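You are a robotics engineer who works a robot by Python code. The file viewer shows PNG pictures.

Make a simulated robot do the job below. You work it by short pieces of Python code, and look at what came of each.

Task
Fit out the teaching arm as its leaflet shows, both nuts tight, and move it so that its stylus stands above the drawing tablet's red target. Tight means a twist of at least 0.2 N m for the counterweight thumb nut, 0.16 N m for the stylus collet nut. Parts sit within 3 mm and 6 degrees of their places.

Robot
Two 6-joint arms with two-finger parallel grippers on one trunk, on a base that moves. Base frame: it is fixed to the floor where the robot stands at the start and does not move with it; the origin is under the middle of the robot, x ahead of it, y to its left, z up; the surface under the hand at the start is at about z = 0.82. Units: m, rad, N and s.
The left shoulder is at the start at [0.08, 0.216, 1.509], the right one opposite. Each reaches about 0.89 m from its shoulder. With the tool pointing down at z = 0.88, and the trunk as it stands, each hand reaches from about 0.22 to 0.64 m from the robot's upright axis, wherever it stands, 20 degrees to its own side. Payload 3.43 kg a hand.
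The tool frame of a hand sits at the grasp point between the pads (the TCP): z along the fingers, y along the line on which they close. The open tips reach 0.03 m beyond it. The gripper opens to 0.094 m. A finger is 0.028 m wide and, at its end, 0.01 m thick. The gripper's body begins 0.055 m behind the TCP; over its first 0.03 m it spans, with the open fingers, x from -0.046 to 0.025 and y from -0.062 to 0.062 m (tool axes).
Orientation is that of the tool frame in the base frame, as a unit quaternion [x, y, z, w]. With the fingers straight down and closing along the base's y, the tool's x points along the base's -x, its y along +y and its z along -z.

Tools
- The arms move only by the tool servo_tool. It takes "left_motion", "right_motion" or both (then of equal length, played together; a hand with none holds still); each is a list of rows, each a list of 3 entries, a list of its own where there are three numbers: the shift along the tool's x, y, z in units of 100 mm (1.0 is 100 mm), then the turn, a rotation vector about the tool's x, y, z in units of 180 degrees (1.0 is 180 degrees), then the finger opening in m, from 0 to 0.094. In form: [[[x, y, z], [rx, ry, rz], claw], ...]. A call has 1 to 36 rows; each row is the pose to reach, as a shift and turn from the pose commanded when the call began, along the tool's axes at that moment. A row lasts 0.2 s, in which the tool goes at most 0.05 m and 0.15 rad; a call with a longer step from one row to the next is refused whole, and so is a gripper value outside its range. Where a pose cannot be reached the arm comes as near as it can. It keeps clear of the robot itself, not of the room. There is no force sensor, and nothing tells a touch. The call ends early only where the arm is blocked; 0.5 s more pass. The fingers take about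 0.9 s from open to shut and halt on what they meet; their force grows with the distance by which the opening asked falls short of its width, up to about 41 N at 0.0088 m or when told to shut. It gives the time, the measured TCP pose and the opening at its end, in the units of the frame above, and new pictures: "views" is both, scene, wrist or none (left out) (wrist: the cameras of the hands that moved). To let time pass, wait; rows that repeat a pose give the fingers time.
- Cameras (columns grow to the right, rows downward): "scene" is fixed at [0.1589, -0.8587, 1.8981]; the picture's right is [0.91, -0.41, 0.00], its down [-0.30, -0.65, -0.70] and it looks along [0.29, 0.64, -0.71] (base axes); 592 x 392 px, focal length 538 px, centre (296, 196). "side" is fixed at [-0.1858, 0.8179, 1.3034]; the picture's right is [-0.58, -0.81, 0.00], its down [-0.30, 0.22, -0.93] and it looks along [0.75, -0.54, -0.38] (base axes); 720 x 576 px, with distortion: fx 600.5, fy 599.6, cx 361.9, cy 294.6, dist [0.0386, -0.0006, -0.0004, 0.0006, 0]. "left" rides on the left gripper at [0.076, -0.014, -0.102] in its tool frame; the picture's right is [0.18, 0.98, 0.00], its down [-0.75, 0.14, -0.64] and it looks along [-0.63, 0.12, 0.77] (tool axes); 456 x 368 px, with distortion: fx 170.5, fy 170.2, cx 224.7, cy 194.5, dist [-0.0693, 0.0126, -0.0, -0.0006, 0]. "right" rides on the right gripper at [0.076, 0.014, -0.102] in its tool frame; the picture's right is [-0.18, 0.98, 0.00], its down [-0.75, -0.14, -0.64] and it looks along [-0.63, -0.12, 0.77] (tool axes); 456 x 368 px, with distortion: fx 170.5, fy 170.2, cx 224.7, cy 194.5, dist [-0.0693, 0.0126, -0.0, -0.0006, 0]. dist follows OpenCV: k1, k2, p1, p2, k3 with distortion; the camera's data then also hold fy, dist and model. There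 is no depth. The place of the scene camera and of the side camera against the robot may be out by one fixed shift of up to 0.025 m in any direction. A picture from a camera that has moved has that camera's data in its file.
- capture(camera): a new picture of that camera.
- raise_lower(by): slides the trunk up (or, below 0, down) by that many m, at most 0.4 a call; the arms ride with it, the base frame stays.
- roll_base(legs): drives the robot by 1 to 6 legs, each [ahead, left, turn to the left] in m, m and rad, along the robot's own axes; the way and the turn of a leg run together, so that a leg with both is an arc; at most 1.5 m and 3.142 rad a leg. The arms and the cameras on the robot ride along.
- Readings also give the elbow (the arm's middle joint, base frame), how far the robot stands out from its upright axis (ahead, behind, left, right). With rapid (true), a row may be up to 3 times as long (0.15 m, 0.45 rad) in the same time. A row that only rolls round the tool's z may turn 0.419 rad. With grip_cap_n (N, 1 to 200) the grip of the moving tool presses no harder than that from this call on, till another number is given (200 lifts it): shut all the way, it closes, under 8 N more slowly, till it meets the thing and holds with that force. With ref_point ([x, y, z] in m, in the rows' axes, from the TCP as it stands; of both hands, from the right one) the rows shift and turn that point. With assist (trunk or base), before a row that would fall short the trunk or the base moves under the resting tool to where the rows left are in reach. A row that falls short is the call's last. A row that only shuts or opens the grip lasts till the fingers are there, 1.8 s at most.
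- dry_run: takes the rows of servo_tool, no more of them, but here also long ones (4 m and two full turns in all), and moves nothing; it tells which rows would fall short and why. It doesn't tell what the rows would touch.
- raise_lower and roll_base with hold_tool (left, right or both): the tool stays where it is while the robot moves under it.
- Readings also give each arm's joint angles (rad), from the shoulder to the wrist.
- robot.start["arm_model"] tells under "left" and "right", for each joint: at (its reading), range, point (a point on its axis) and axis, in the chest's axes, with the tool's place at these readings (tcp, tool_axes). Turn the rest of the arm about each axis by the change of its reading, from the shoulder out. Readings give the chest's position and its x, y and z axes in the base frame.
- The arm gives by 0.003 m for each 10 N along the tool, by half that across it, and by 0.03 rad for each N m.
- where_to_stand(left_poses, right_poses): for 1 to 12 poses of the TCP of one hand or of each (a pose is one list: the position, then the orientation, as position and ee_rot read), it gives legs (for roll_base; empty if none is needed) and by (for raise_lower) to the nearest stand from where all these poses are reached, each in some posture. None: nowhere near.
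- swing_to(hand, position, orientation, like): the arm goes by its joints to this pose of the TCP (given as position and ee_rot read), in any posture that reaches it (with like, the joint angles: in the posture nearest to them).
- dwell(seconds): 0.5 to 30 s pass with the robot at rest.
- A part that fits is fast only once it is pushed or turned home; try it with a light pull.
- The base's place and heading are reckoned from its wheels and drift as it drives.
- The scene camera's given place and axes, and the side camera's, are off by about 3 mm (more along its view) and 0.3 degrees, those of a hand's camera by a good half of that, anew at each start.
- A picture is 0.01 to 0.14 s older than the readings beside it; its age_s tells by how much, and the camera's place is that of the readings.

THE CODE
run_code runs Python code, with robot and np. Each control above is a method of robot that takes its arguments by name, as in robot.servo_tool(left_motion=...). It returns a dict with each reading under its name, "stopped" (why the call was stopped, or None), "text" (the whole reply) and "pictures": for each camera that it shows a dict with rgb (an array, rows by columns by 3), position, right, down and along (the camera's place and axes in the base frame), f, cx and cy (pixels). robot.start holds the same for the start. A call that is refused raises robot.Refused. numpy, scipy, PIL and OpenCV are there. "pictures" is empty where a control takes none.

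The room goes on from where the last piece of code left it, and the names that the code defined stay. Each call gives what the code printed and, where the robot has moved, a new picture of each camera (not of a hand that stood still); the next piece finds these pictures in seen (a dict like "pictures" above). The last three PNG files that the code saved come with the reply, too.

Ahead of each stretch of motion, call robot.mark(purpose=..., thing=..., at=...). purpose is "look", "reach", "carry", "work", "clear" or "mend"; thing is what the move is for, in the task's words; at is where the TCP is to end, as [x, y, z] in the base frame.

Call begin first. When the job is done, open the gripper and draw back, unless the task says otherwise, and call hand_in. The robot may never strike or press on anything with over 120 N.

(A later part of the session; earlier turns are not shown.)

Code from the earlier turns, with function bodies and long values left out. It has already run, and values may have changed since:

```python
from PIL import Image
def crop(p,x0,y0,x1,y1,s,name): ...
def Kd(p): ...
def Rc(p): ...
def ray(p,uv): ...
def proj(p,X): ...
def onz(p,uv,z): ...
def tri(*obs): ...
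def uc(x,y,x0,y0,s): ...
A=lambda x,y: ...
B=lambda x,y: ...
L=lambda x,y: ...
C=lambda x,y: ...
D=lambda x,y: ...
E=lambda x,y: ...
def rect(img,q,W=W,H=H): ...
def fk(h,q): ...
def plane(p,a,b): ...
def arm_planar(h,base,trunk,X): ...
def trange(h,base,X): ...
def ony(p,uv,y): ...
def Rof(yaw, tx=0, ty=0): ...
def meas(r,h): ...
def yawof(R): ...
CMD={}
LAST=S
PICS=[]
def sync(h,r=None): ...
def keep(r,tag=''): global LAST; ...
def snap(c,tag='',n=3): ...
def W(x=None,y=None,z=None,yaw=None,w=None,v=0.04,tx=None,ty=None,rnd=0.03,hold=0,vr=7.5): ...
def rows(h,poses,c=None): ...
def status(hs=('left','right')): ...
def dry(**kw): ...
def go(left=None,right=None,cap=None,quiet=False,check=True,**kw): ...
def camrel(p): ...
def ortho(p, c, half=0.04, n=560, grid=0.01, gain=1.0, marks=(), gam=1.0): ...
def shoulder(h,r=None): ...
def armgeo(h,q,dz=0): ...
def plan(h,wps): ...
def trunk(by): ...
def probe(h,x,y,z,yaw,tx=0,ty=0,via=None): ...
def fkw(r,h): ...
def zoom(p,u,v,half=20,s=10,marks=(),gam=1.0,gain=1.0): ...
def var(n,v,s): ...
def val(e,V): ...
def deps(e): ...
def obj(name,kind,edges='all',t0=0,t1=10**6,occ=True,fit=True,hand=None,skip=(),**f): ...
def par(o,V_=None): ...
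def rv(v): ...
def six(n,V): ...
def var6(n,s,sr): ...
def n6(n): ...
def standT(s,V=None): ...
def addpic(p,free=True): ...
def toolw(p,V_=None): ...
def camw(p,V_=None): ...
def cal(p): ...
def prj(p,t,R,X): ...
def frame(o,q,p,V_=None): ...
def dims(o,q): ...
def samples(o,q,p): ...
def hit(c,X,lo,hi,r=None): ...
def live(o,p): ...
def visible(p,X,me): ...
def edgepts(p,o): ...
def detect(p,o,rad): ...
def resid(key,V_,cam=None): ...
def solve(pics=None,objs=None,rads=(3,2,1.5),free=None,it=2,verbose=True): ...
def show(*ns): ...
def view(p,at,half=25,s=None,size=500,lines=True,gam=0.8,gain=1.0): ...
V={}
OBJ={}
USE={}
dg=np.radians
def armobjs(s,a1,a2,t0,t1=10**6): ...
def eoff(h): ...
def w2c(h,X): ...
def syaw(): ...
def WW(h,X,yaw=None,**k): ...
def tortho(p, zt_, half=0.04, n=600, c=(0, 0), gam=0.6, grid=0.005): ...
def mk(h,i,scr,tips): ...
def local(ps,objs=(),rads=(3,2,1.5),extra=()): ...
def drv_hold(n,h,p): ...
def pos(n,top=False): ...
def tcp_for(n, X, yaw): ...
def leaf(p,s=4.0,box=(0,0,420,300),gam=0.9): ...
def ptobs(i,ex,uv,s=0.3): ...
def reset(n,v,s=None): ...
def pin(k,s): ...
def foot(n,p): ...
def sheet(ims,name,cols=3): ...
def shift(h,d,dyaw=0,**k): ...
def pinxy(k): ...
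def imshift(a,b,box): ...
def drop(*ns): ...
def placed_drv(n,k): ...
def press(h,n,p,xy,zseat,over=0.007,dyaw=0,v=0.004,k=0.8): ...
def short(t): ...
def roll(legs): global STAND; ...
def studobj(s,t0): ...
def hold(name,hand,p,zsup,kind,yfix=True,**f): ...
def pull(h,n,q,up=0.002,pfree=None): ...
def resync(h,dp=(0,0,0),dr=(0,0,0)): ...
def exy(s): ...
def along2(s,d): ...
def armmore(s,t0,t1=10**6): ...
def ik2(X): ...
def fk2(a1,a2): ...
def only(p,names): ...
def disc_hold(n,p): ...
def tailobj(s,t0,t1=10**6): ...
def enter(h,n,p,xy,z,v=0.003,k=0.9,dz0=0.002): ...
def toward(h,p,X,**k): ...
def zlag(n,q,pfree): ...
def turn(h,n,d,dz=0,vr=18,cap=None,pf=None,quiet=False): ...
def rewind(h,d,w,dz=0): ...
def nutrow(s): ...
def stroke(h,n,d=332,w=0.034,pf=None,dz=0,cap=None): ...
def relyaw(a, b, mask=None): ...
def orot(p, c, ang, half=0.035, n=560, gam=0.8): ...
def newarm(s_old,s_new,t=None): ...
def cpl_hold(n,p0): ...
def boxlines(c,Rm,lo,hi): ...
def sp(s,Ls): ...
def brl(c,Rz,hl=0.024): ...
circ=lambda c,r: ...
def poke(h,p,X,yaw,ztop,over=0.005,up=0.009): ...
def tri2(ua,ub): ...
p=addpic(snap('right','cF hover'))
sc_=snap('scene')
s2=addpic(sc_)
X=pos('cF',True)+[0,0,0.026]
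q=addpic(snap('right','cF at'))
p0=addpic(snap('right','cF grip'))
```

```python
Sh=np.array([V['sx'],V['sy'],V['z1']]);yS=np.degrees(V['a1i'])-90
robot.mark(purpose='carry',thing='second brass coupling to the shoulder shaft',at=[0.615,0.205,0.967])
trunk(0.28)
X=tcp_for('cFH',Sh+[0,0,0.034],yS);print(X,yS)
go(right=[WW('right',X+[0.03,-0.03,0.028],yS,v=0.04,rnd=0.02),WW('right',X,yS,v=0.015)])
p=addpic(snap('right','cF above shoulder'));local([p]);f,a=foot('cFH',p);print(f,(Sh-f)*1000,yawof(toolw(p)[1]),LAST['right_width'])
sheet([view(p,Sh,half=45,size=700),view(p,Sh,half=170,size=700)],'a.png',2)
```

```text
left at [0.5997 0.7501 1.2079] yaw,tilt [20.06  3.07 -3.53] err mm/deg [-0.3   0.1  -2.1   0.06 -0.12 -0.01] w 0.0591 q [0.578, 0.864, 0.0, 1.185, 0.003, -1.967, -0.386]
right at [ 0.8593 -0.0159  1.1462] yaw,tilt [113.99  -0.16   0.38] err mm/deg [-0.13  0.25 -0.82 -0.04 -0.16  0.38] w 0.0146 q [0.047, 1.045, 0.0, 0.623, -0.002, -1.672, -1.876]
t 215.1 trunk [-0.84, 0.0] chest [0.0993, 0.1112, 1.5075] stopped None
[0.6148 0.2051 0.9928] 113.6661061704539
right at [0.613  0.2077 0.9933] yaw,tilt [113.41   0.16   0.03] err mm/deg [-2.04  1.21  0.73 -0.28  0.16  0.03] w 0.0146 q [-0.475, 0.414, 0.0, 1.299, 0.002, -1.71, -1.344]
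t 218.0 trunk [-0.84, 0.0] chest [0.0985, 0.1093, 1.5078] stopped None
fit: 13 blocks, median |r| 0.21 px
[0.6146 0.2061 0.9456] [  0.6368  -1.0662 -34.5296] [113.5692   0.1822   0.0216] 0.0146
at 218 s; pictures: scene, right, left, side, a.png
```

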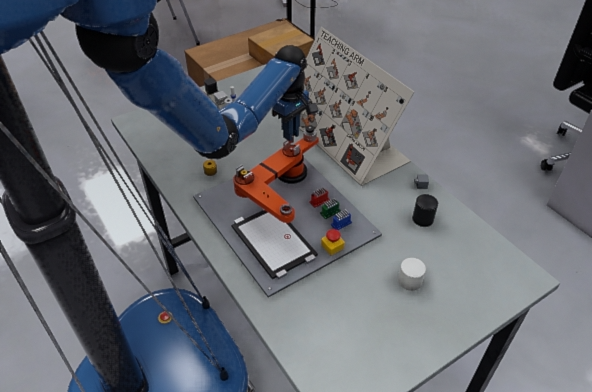

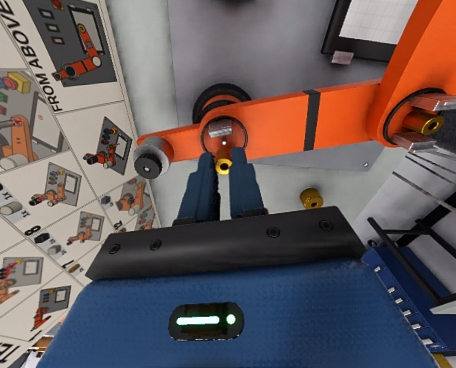

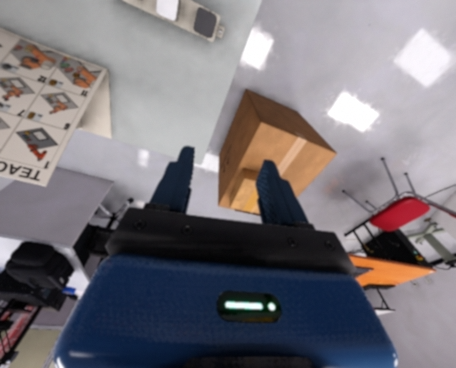

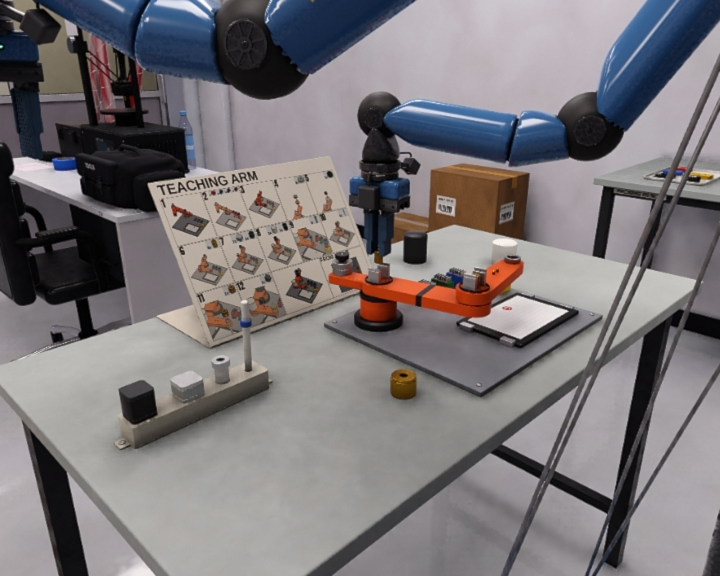

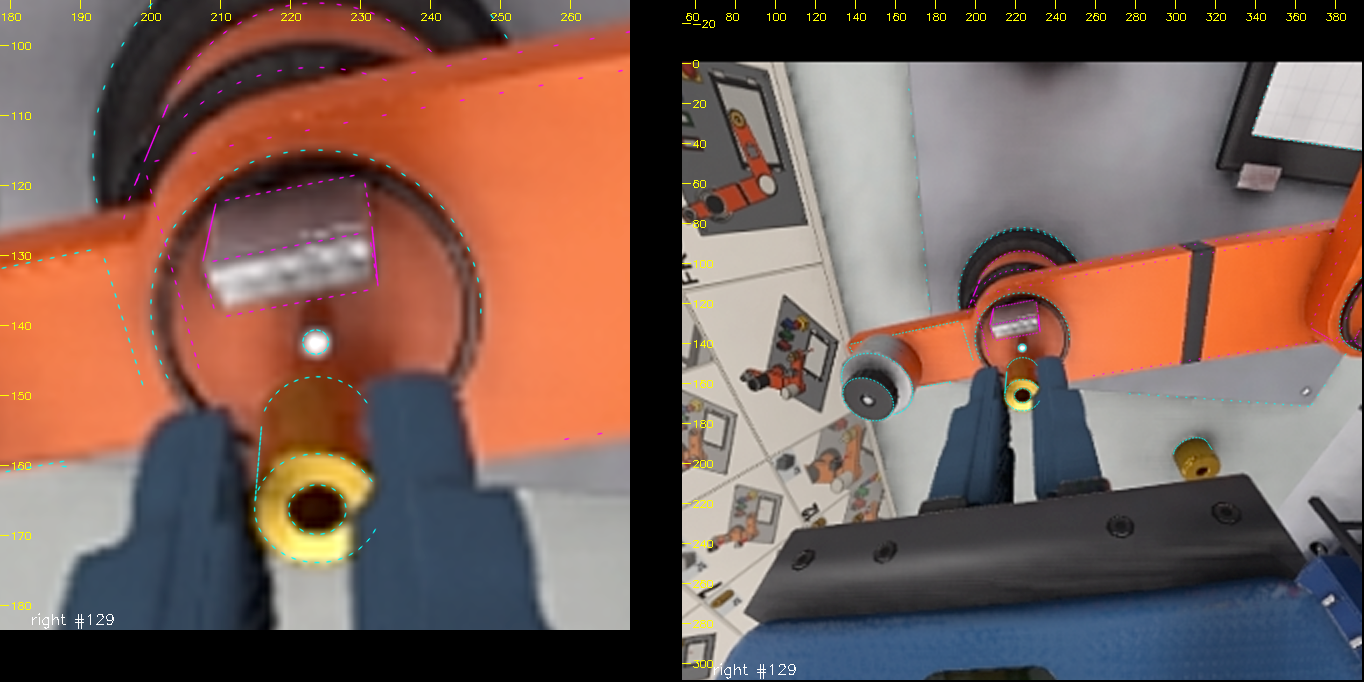

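```python
pS=p
go(right=[shift('right',[(Sh-f)[0]*0.9,(Sh-f)[1]*0.9,V['z1']+0.0125-f[2]],v=0.008)])
p=addpic(snap('right','cF just above'));local([pS,p],['cFH']);f,a=foot('cFH',p);print(f,(Sh-f)*1000,yawof(toolw(p)[1]));show('cFH')
sheet([view(p,Sh+[0,0,0.02],half=35,size=700),view(pS,pos('cNP',True),half=35,size=700)],'a.png',2)
```

```text
right at [0.6158 0.2049 0.9716] yaw,tilt [113.41   0.16   0.03] err mm/deg [ 0.18 -0.62  1.06 -0.28  0.16  0.03] w 0.0146 q [-0.471, 0.412, 0.0, 1.23, 0.002, -1.642, -1.349]
t 219.1 trunk [-0.84, 0.0] chest [0.0988, 0.1092, 1.5078] stopped None
fit: 26 blocks, median |r| 0.20 px
[0.6158 0.2039 0.9236] [ -0.5112   1.0739 -12.5172] [113.5929   0.2458   0.0815]
cFH z0=-47.8(0.2) r=7.6(0.1) h=21.1(0.2) x=-0.3(0.1) y=-0.4(0.1) views [128, 129, 130]
at 219 s; pictures: scene, right, side, a.png
```

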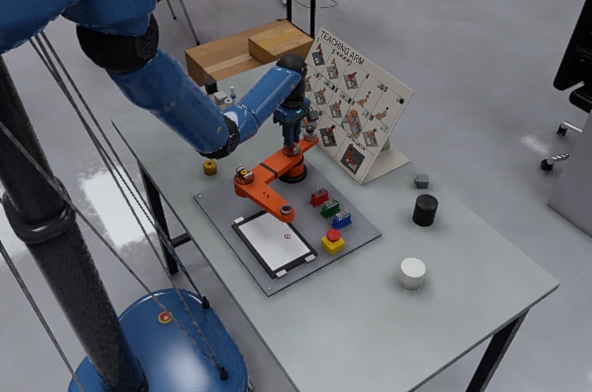

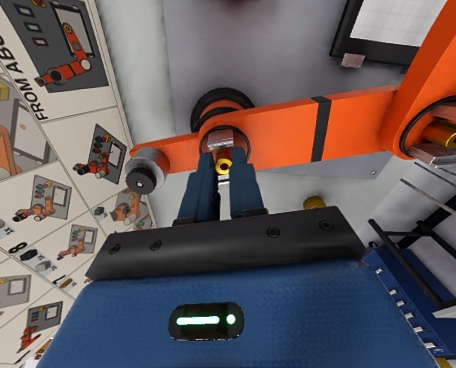

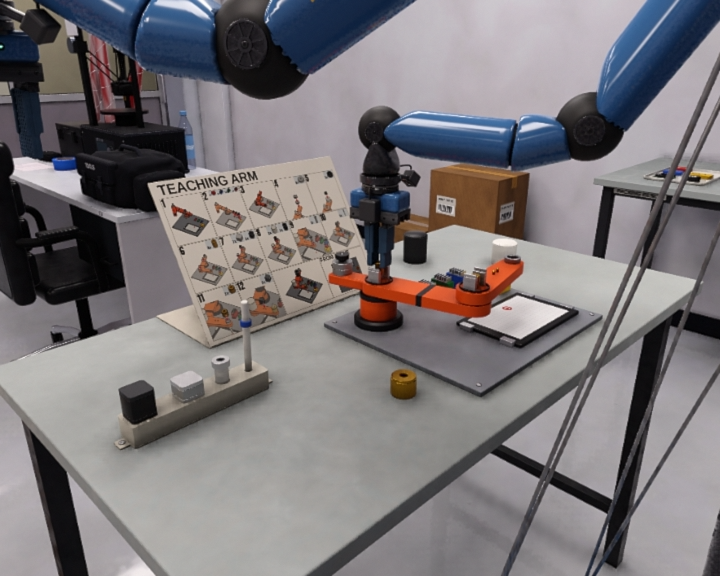

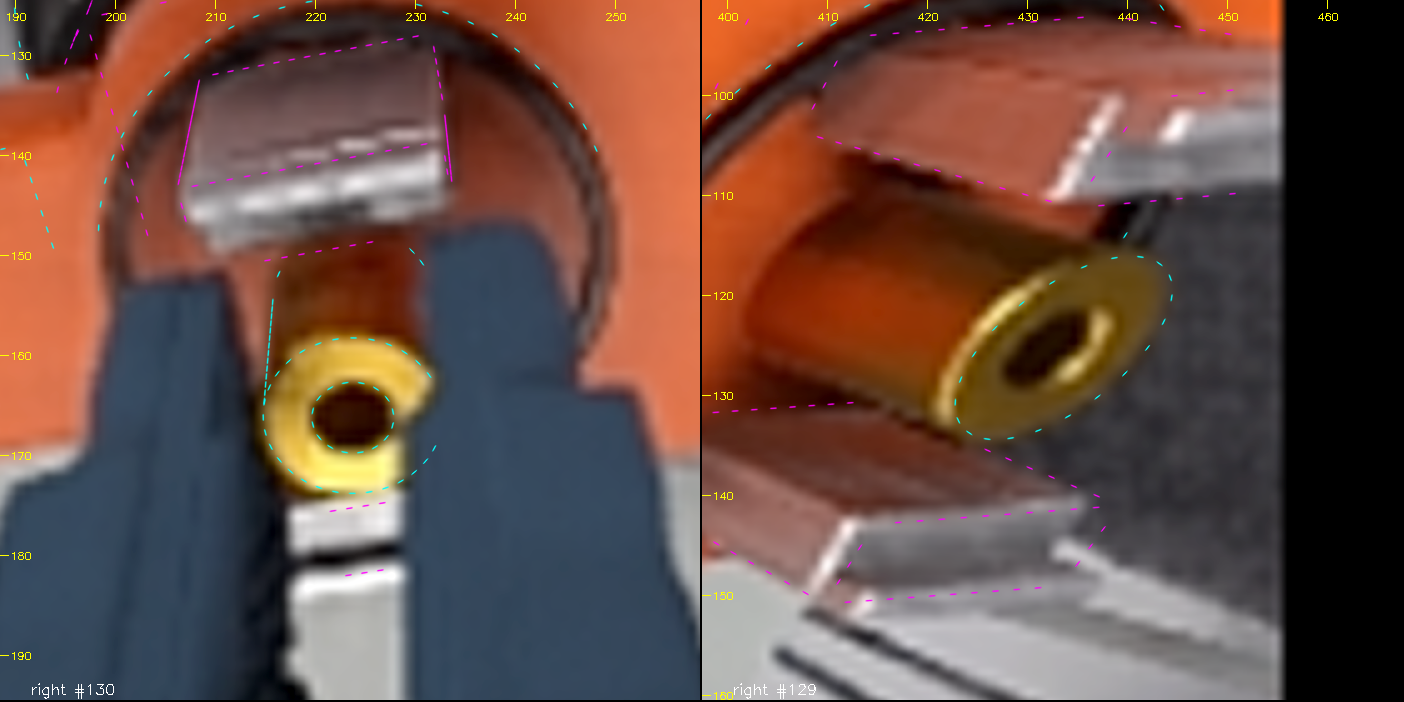

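```python
pfree=p
q,lag=enter('right','cFH',p,Sh[:2],V['z1']+0.0052,k=0.7)
print(toolw(q)[0],'tips',toolw(q)[0][2]-0.03-V['z1'],relyaw(p,q),yawof(toolw(q)[1]))
sheet([view(q,Sh+[0,0,0.02],half=35,size=700),zoom(q,224,165,35,10)],'a.png',2)
```

```text
fit: 10 blocks, median |r| 0.19 px
entered foot [0.6149 0.2052 0.9184] off [ 0.366  -0.1823] lag mm 2.1
[0.6144 0.2051 0.9661] tips 0.025086151742388596 [ 1.61  0.91 -2.6  -0.12  1.02  0.25] [113.5627   0.1598   0.0068]
at 220 s; pictures: scene, right, side, a.png
```

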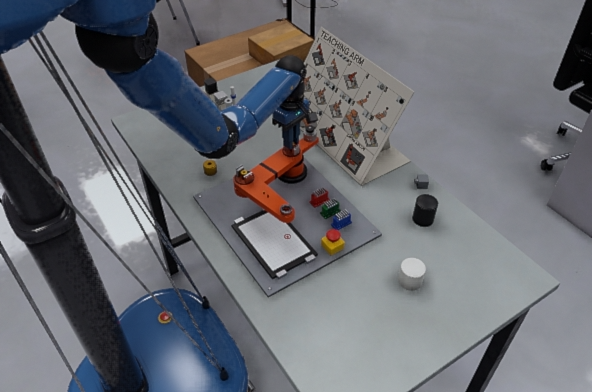

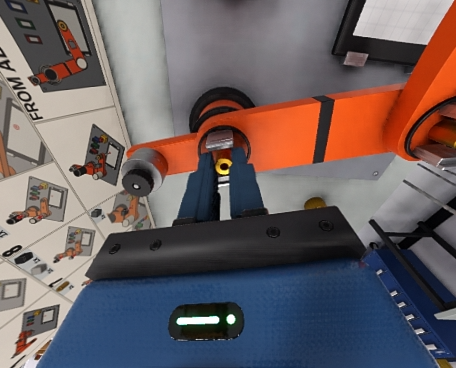

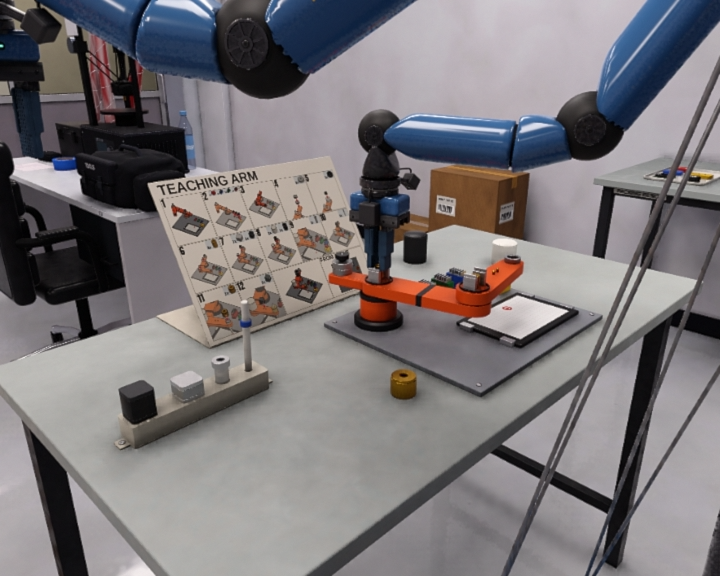

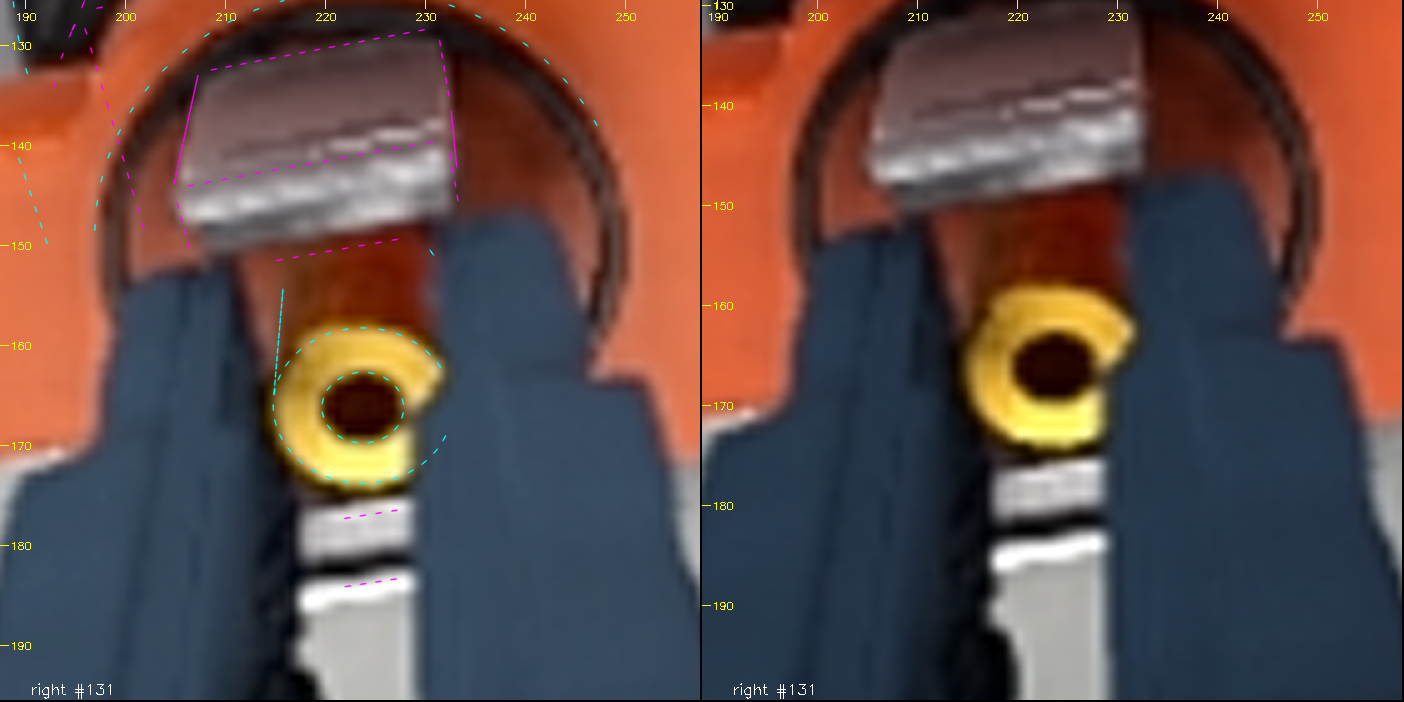

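```python
go(right=[shift('right',[0,0,0.001],w=0.0185,rnd=0)],quiet=True)
drop('cFH','cFHh')
obj('cFP','cyl',edges='t',t0=len(PICS),x=(V['sx'],0.002),y=(V['sy'],0.002),z0='z1',h=(0.022,0.004),r='cr')
r=addpic(snap('right','cF released'),free=False);local([r],['cFP']);show('cFP','cNP');print(LAST['right_width'],toolw(r)[0])
sheet([view(r,Sh+[0,0,0.02],half=35,size=700),zoom(r,224,165,35,10)],'a.png',2)
```

```text
fit: 9 blocks, median |r| 0.19 px
cFP x=615.1(0.2) y=205.1(0.9) z0=911.0(0.4) h=21.2(1.5) r=7.6(0.1) views [132]
cNP x=450.1 y=132.7 z0=932.5(0.4) h=21.9(0.6) r=7.6(0.1) views [116, 129, 130]
0.0188 [0.6146 0.2054 0.966 ]
at 221 s; pictures: scene, right, side, a.png
```

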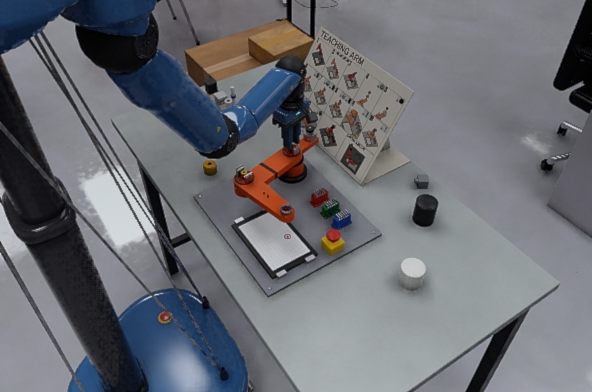

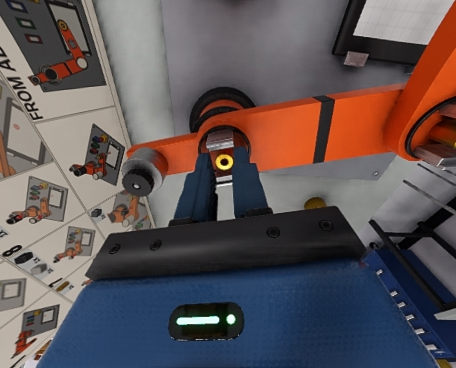

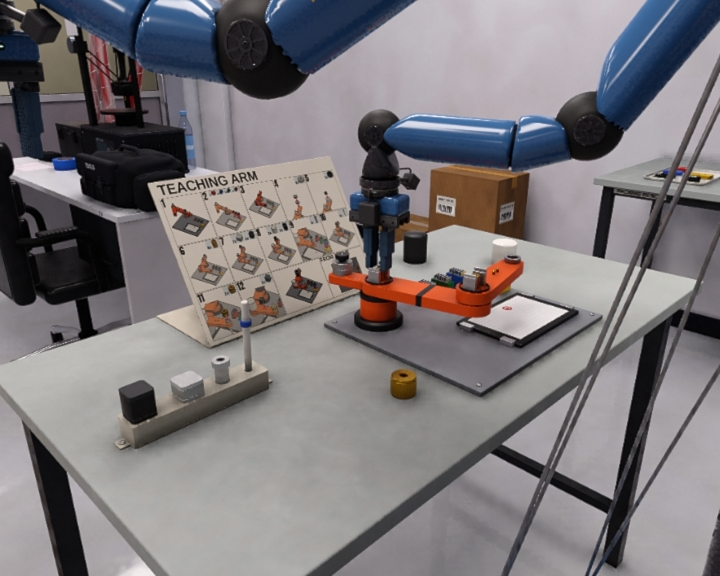

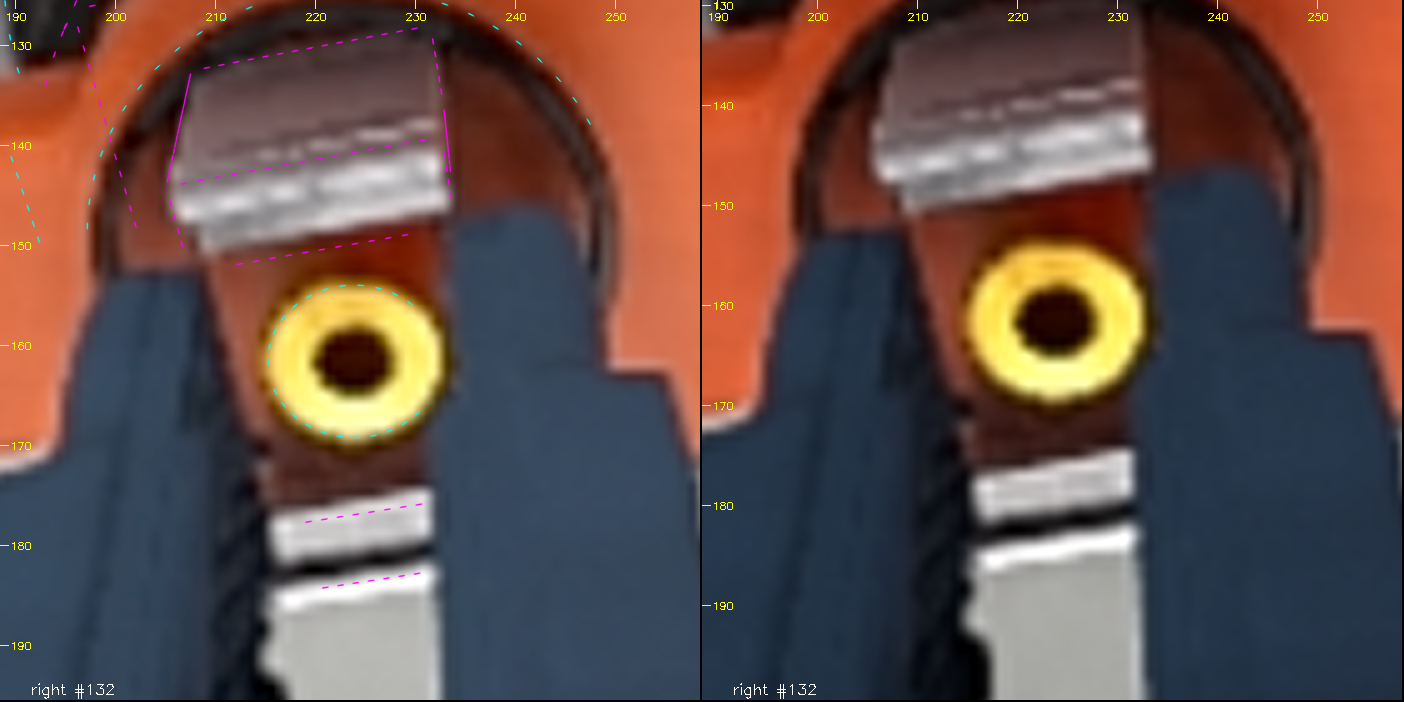

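```python
robot.mark(purpose='work',thing='push the shoulder coupling home',at=[0.615,0.205,0.962])
qa,qb=poke('right',r,Sh,yS-90,V['z1']+0.0212,over=0.005)
print('tips above link',toolw(qb)[0][2]-0.03-V['z1'])
sheet([view(qa,Sh+[0,0,0.02],half=35,size=700),view(qb,Sh+[0,0,0.02],half=35,size=700)],'a.png',2)
```

```text
fit: 12 blocks, median |r| 0.28 px
above [0.6157 0.206  0.9758] [-0.3881 -1.0223]
fit: 11 blocks, median |r| 0.30 px
pushed: tips z 0.9337262638185017 lag 6.479344920713559 [ -2.42  -1.93 -12.65   0.52  -0.98   0.22]
tips above link 0.02267949260537605
at 226 s; pictures: scene, right, side, a.png
```

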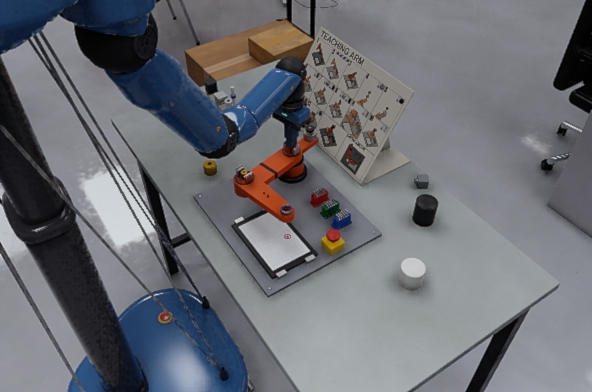

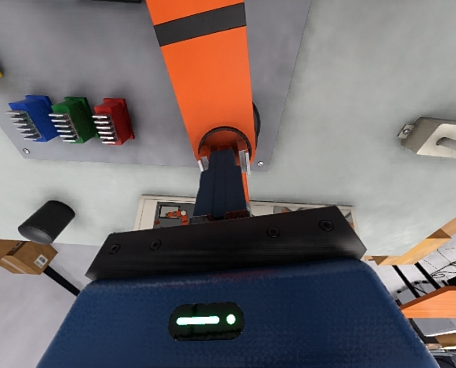

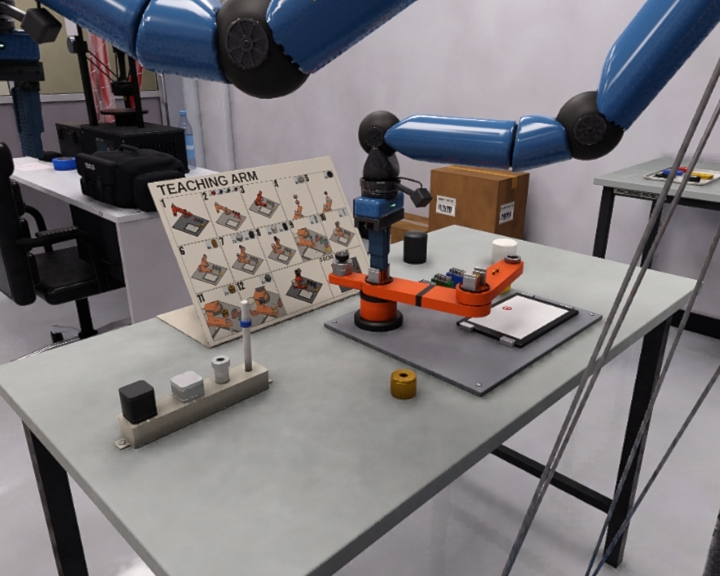

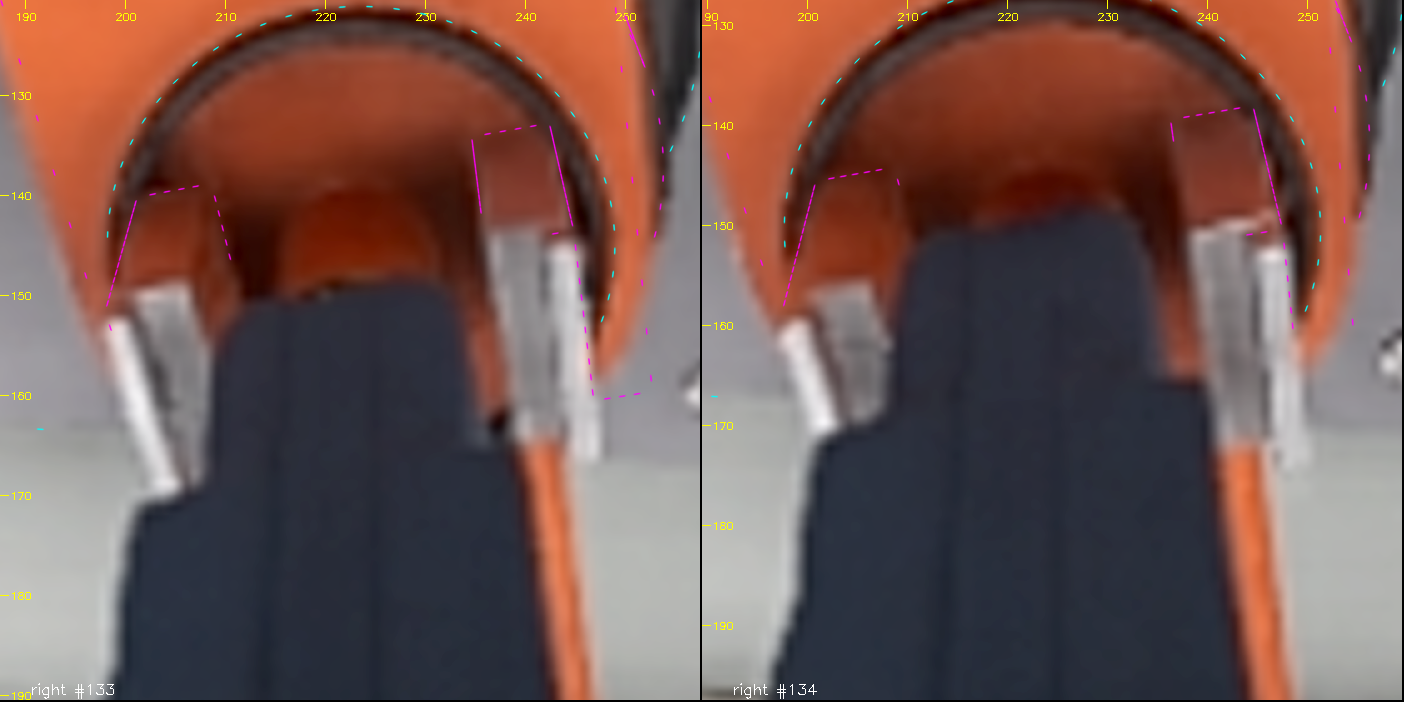

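```python
El=np.array([val(e,V) for e in exy('i')]+[V['z2']]);print(El,np.degrees(V['a2i']))
wl=[WW('left',[0.55,0.64,1.06],-40,w=0.056),WW('left',[0.5363,0.5991,0.95],-80.8,v=0.03)]
dry(left=wl)
dry(left=wl+[WW('left',[0.5363,0.5991,0.885]),WW('left',[0.5363,0.5991,0.95]),WW('left',[0.44,0.56,1.0]),WW('left',[0.43,0.3,1.03],-71),WW('left',[El[0],El[1],1.03],-71),WW('left',[El[0],El[1],0.985],-71)])
dry(left=wl+[WW('left',[0.5246,0.6658,0.895]),WW('left',[0.5246,0.6658,0.98]),WW('left',[0.5,0.6,1.05]),WW('left',[Sh[0],Sh[1],1.02],-66),WW('left',[Sh[0],Sh[1],0.97],-66)])
c=CMD['right']
wr=[shift('right',[0,0,0.04],v=0.015,rnd=0.008),WW('right',[0.63,0.12,1.04],w=0.02),WW('right',[0.724,-0.257,1.0],19,w=0.08)]
dry(right=wr)
```

```text
[0.4503 0.1327 0.9325] 288.79355207469507
left 15 rows: every row is in reach
left 31 rows: left hand would fall short: row 29, 30, 31 (row 29: the arm would meet the other arm; short by 0.017 m and 0.0 rad; no clear posture reaches the last pose from here; it does with the base 0.0 m ahead and -0.1 to the left; it does with the tool turned by [-0.244, -0.087, 0.0] rad about the base axes; with assist the robot looks for a place from which the rows are in reach)
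left 32 rows: left hand would fall short: row 29, 30, 31, 32 (row 29: the arm would meet the other arm; short by 0.032 m and 0.017 rad; no clear posture reaches the last pose from here; it does with the base -0.071 m ahead and -0.071 to the left; with assist the robot looks for a place from which the rows are in reach)
right 16 rows: every row is in reach
at 226 s; pictures: scene, side
```

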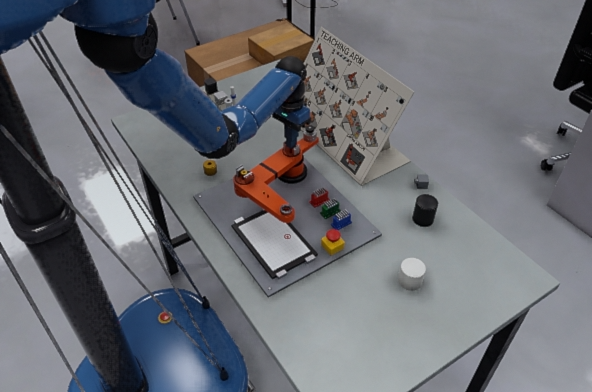

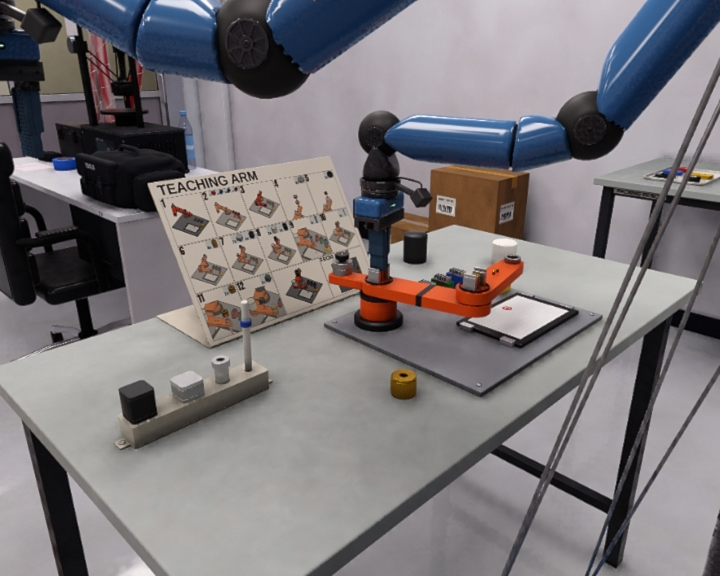

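```python
robot.mark(purpose='reach',thing='silver motor (right hand draws back toward the white cover)',at=[0.536,0.599,0.885])
go(left=wl,right=wr)
p=addpic(snap('left','smot hover'));local([p]);print(toolw(p)[0],yawof(toolw(p)[1]))
pw=addpic(snap('right','wcov hover'));local([pw]);print(toolw(pw)[0])
Image.fromarray(view(p,pos('smot',True),half=130,size=1000)).save('a.png')
sheet([ortho(cal(p),[0.5363,0.5991,0.8757],0.035),ortho(cal(p),[0.5246,0.6658,0.890],0.035),ortho(cal(p),[0.5363,0.5991,0.8508],0.035)],'b.png',3)
El=np.array([val(e,V) for e in exy('i')]+[V['z2']])
dry(left=[WW('left',[0.5363,0.5991,0.885]),WW('left',[0.5363,0.5991,0.95]),WW('left',[0.44,0.56,1.0]),WW('left',[0.43,0.3,1.03],-71),WW('left',[El[0],El[1],1.03],-71),WW('left',[El[0],El[1],0.985],-71)])
```

```text
left at [0.5355 0.5973 0.9506] yaw,tilt [-80.76  -0.16  -0.01] err mm/deg [ 0.02 -2.72 -0.11  0.02 -0.16 -0.01] w 0.0562 q [0.431, 0.33, 0.0, 1.293, 0.002, -1.623, -2.0]
right at [ 0.7243 -0.2552  0.9996] yaw,tilt [19.23 -0.17  0.32] err mm/deg [-0.19  0.51 -0.18  0.2  -0.17  0.32] w 0.0834 q [0.473, 0.543, 0.0, 1.108, -0.003, -1.658, -0.648]
t 229.6 trunk [-0.84, 0.0] chest [0.0999, 0.1098, 1.5069] stopped None
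fit: 5 blocks, median |r| 0.26 px
[0.5362 0.5972 0.951 ] [-80.8243  -0.0928   0.0493]
fit: 10 blocks, median |r| 0.37 px
[ 0.7231 -0.2564  0.9998]
left 18 rows: every row is in reach
at 230 s; pictures: scene, right, left, side, a.png, b.png
```

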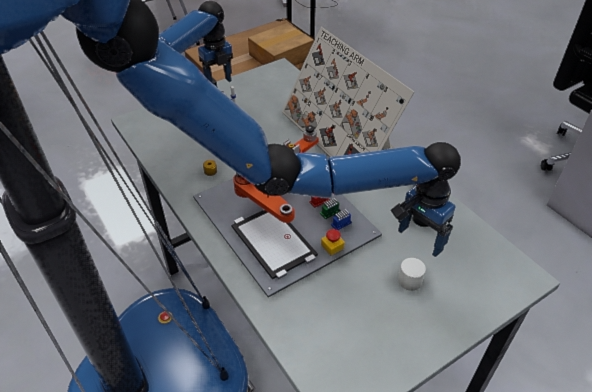

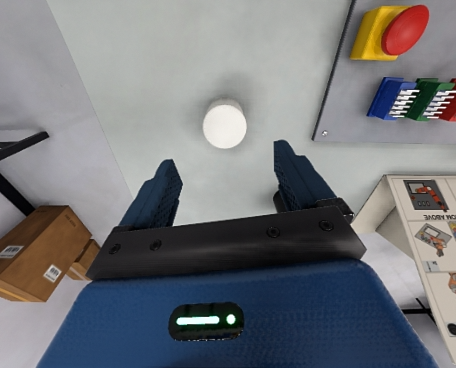

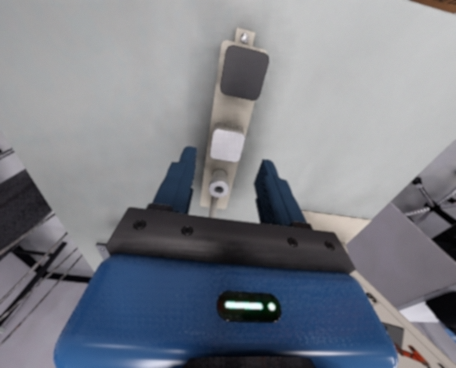

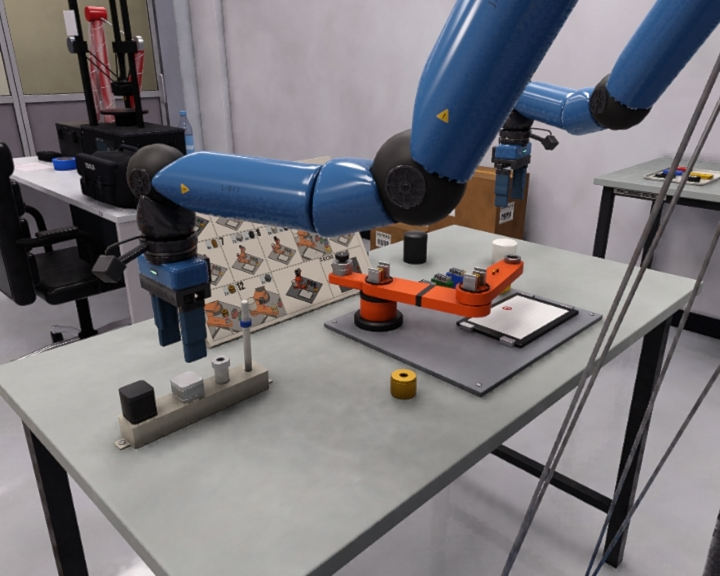

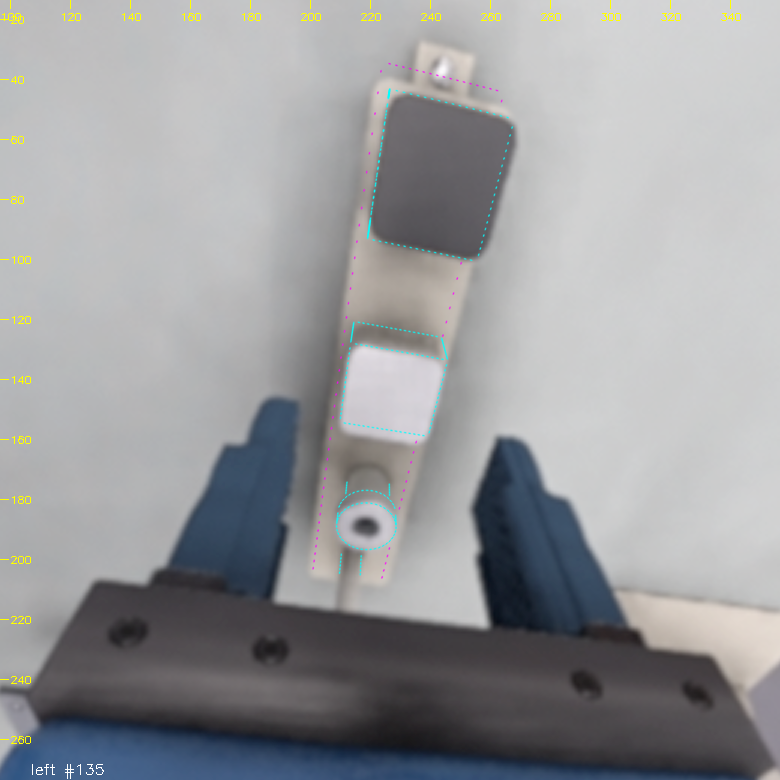

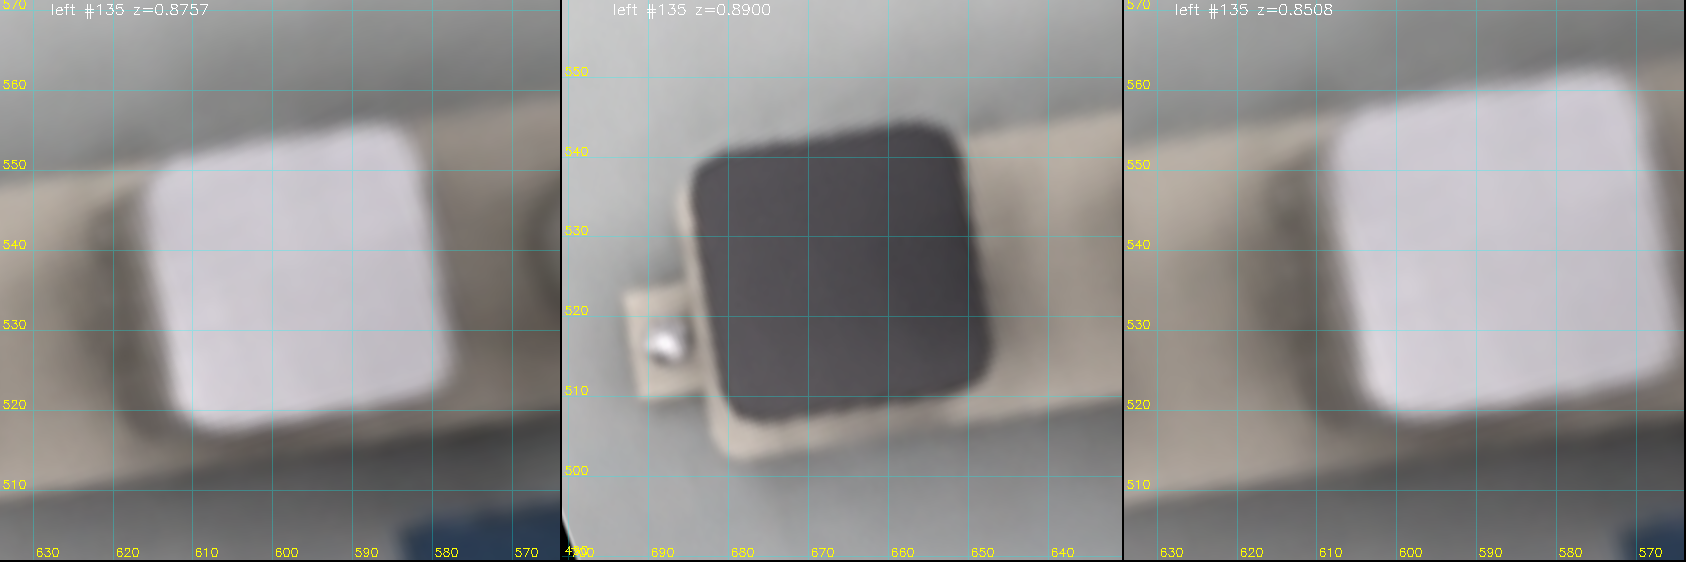

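```python
pM=p
s3=addpic(snap('side',n=6));only(s3,['smot','bmot','colh','colb','sty','rack','cnut','plate','flange'])
print({k:OBJ[k]['f'] for k in ['rack','smot','bmot','colh','colb','sty','cnut']})
sheet([zoom(s3,160,400,50,9),zoom(s3,235,345,50,9)],'a.png',2)
sheet([view(s3,pos('smot'),half=60,size=900),view(s3,pos('sty')+[0,0,0.045],half=50,size=900)],'b.png',2)
```

```text
{'rack': {'x': 'rack_x', 'y': 'rack_y', 'z0': 'zt', 'h': 'rack_h', 'lx': 'rack_lx', 'ly': 'rack_ly', 'a': 'A'}, 'smot': {'x': 'smot_x', 'y': 'smot_y', 'z0': 'zt+rack_h', 'h': 'smot_h', 'lx': 'smot_lx', 'ly': 'smot_ly', 'a': 'smot_a'}, 'bmot': {'x': 'bmot_x', 'y': 'bmot_y', 'z0': 'zt+rack_h', 'h': 'bmot_h', 'lx': 'bmot_lx', 'ly': 'bmot_ly', 'a': 'bmot_a'}, 'colh': {'x': 'colh_x', 'y': 'colh_y', 'z0': 'colh_z0', 'h': 'colh_h', 'r': 'colh_r'}, 'colb': {'x': 'colh_x', 'y': 'colh_y', 'z0': 'zt+rack_h', 'h': 'colh_z0-zt-rack_h', 'r': 'colb_r'}, 'sty': {'x': 'sty_x', 'y': 'sty_y', 'z0': 'zt+rack_h', 'h': 'sty_h', 'r': 'sty_r'}, 'cnut': {'x': 'cnut_x', 'y': 'cnut_y', 'z0': 'zt', 'h': 'cnut_h', 'r': 'cnut_r'}}
at 230 s; pictures: a.png, b.png
```

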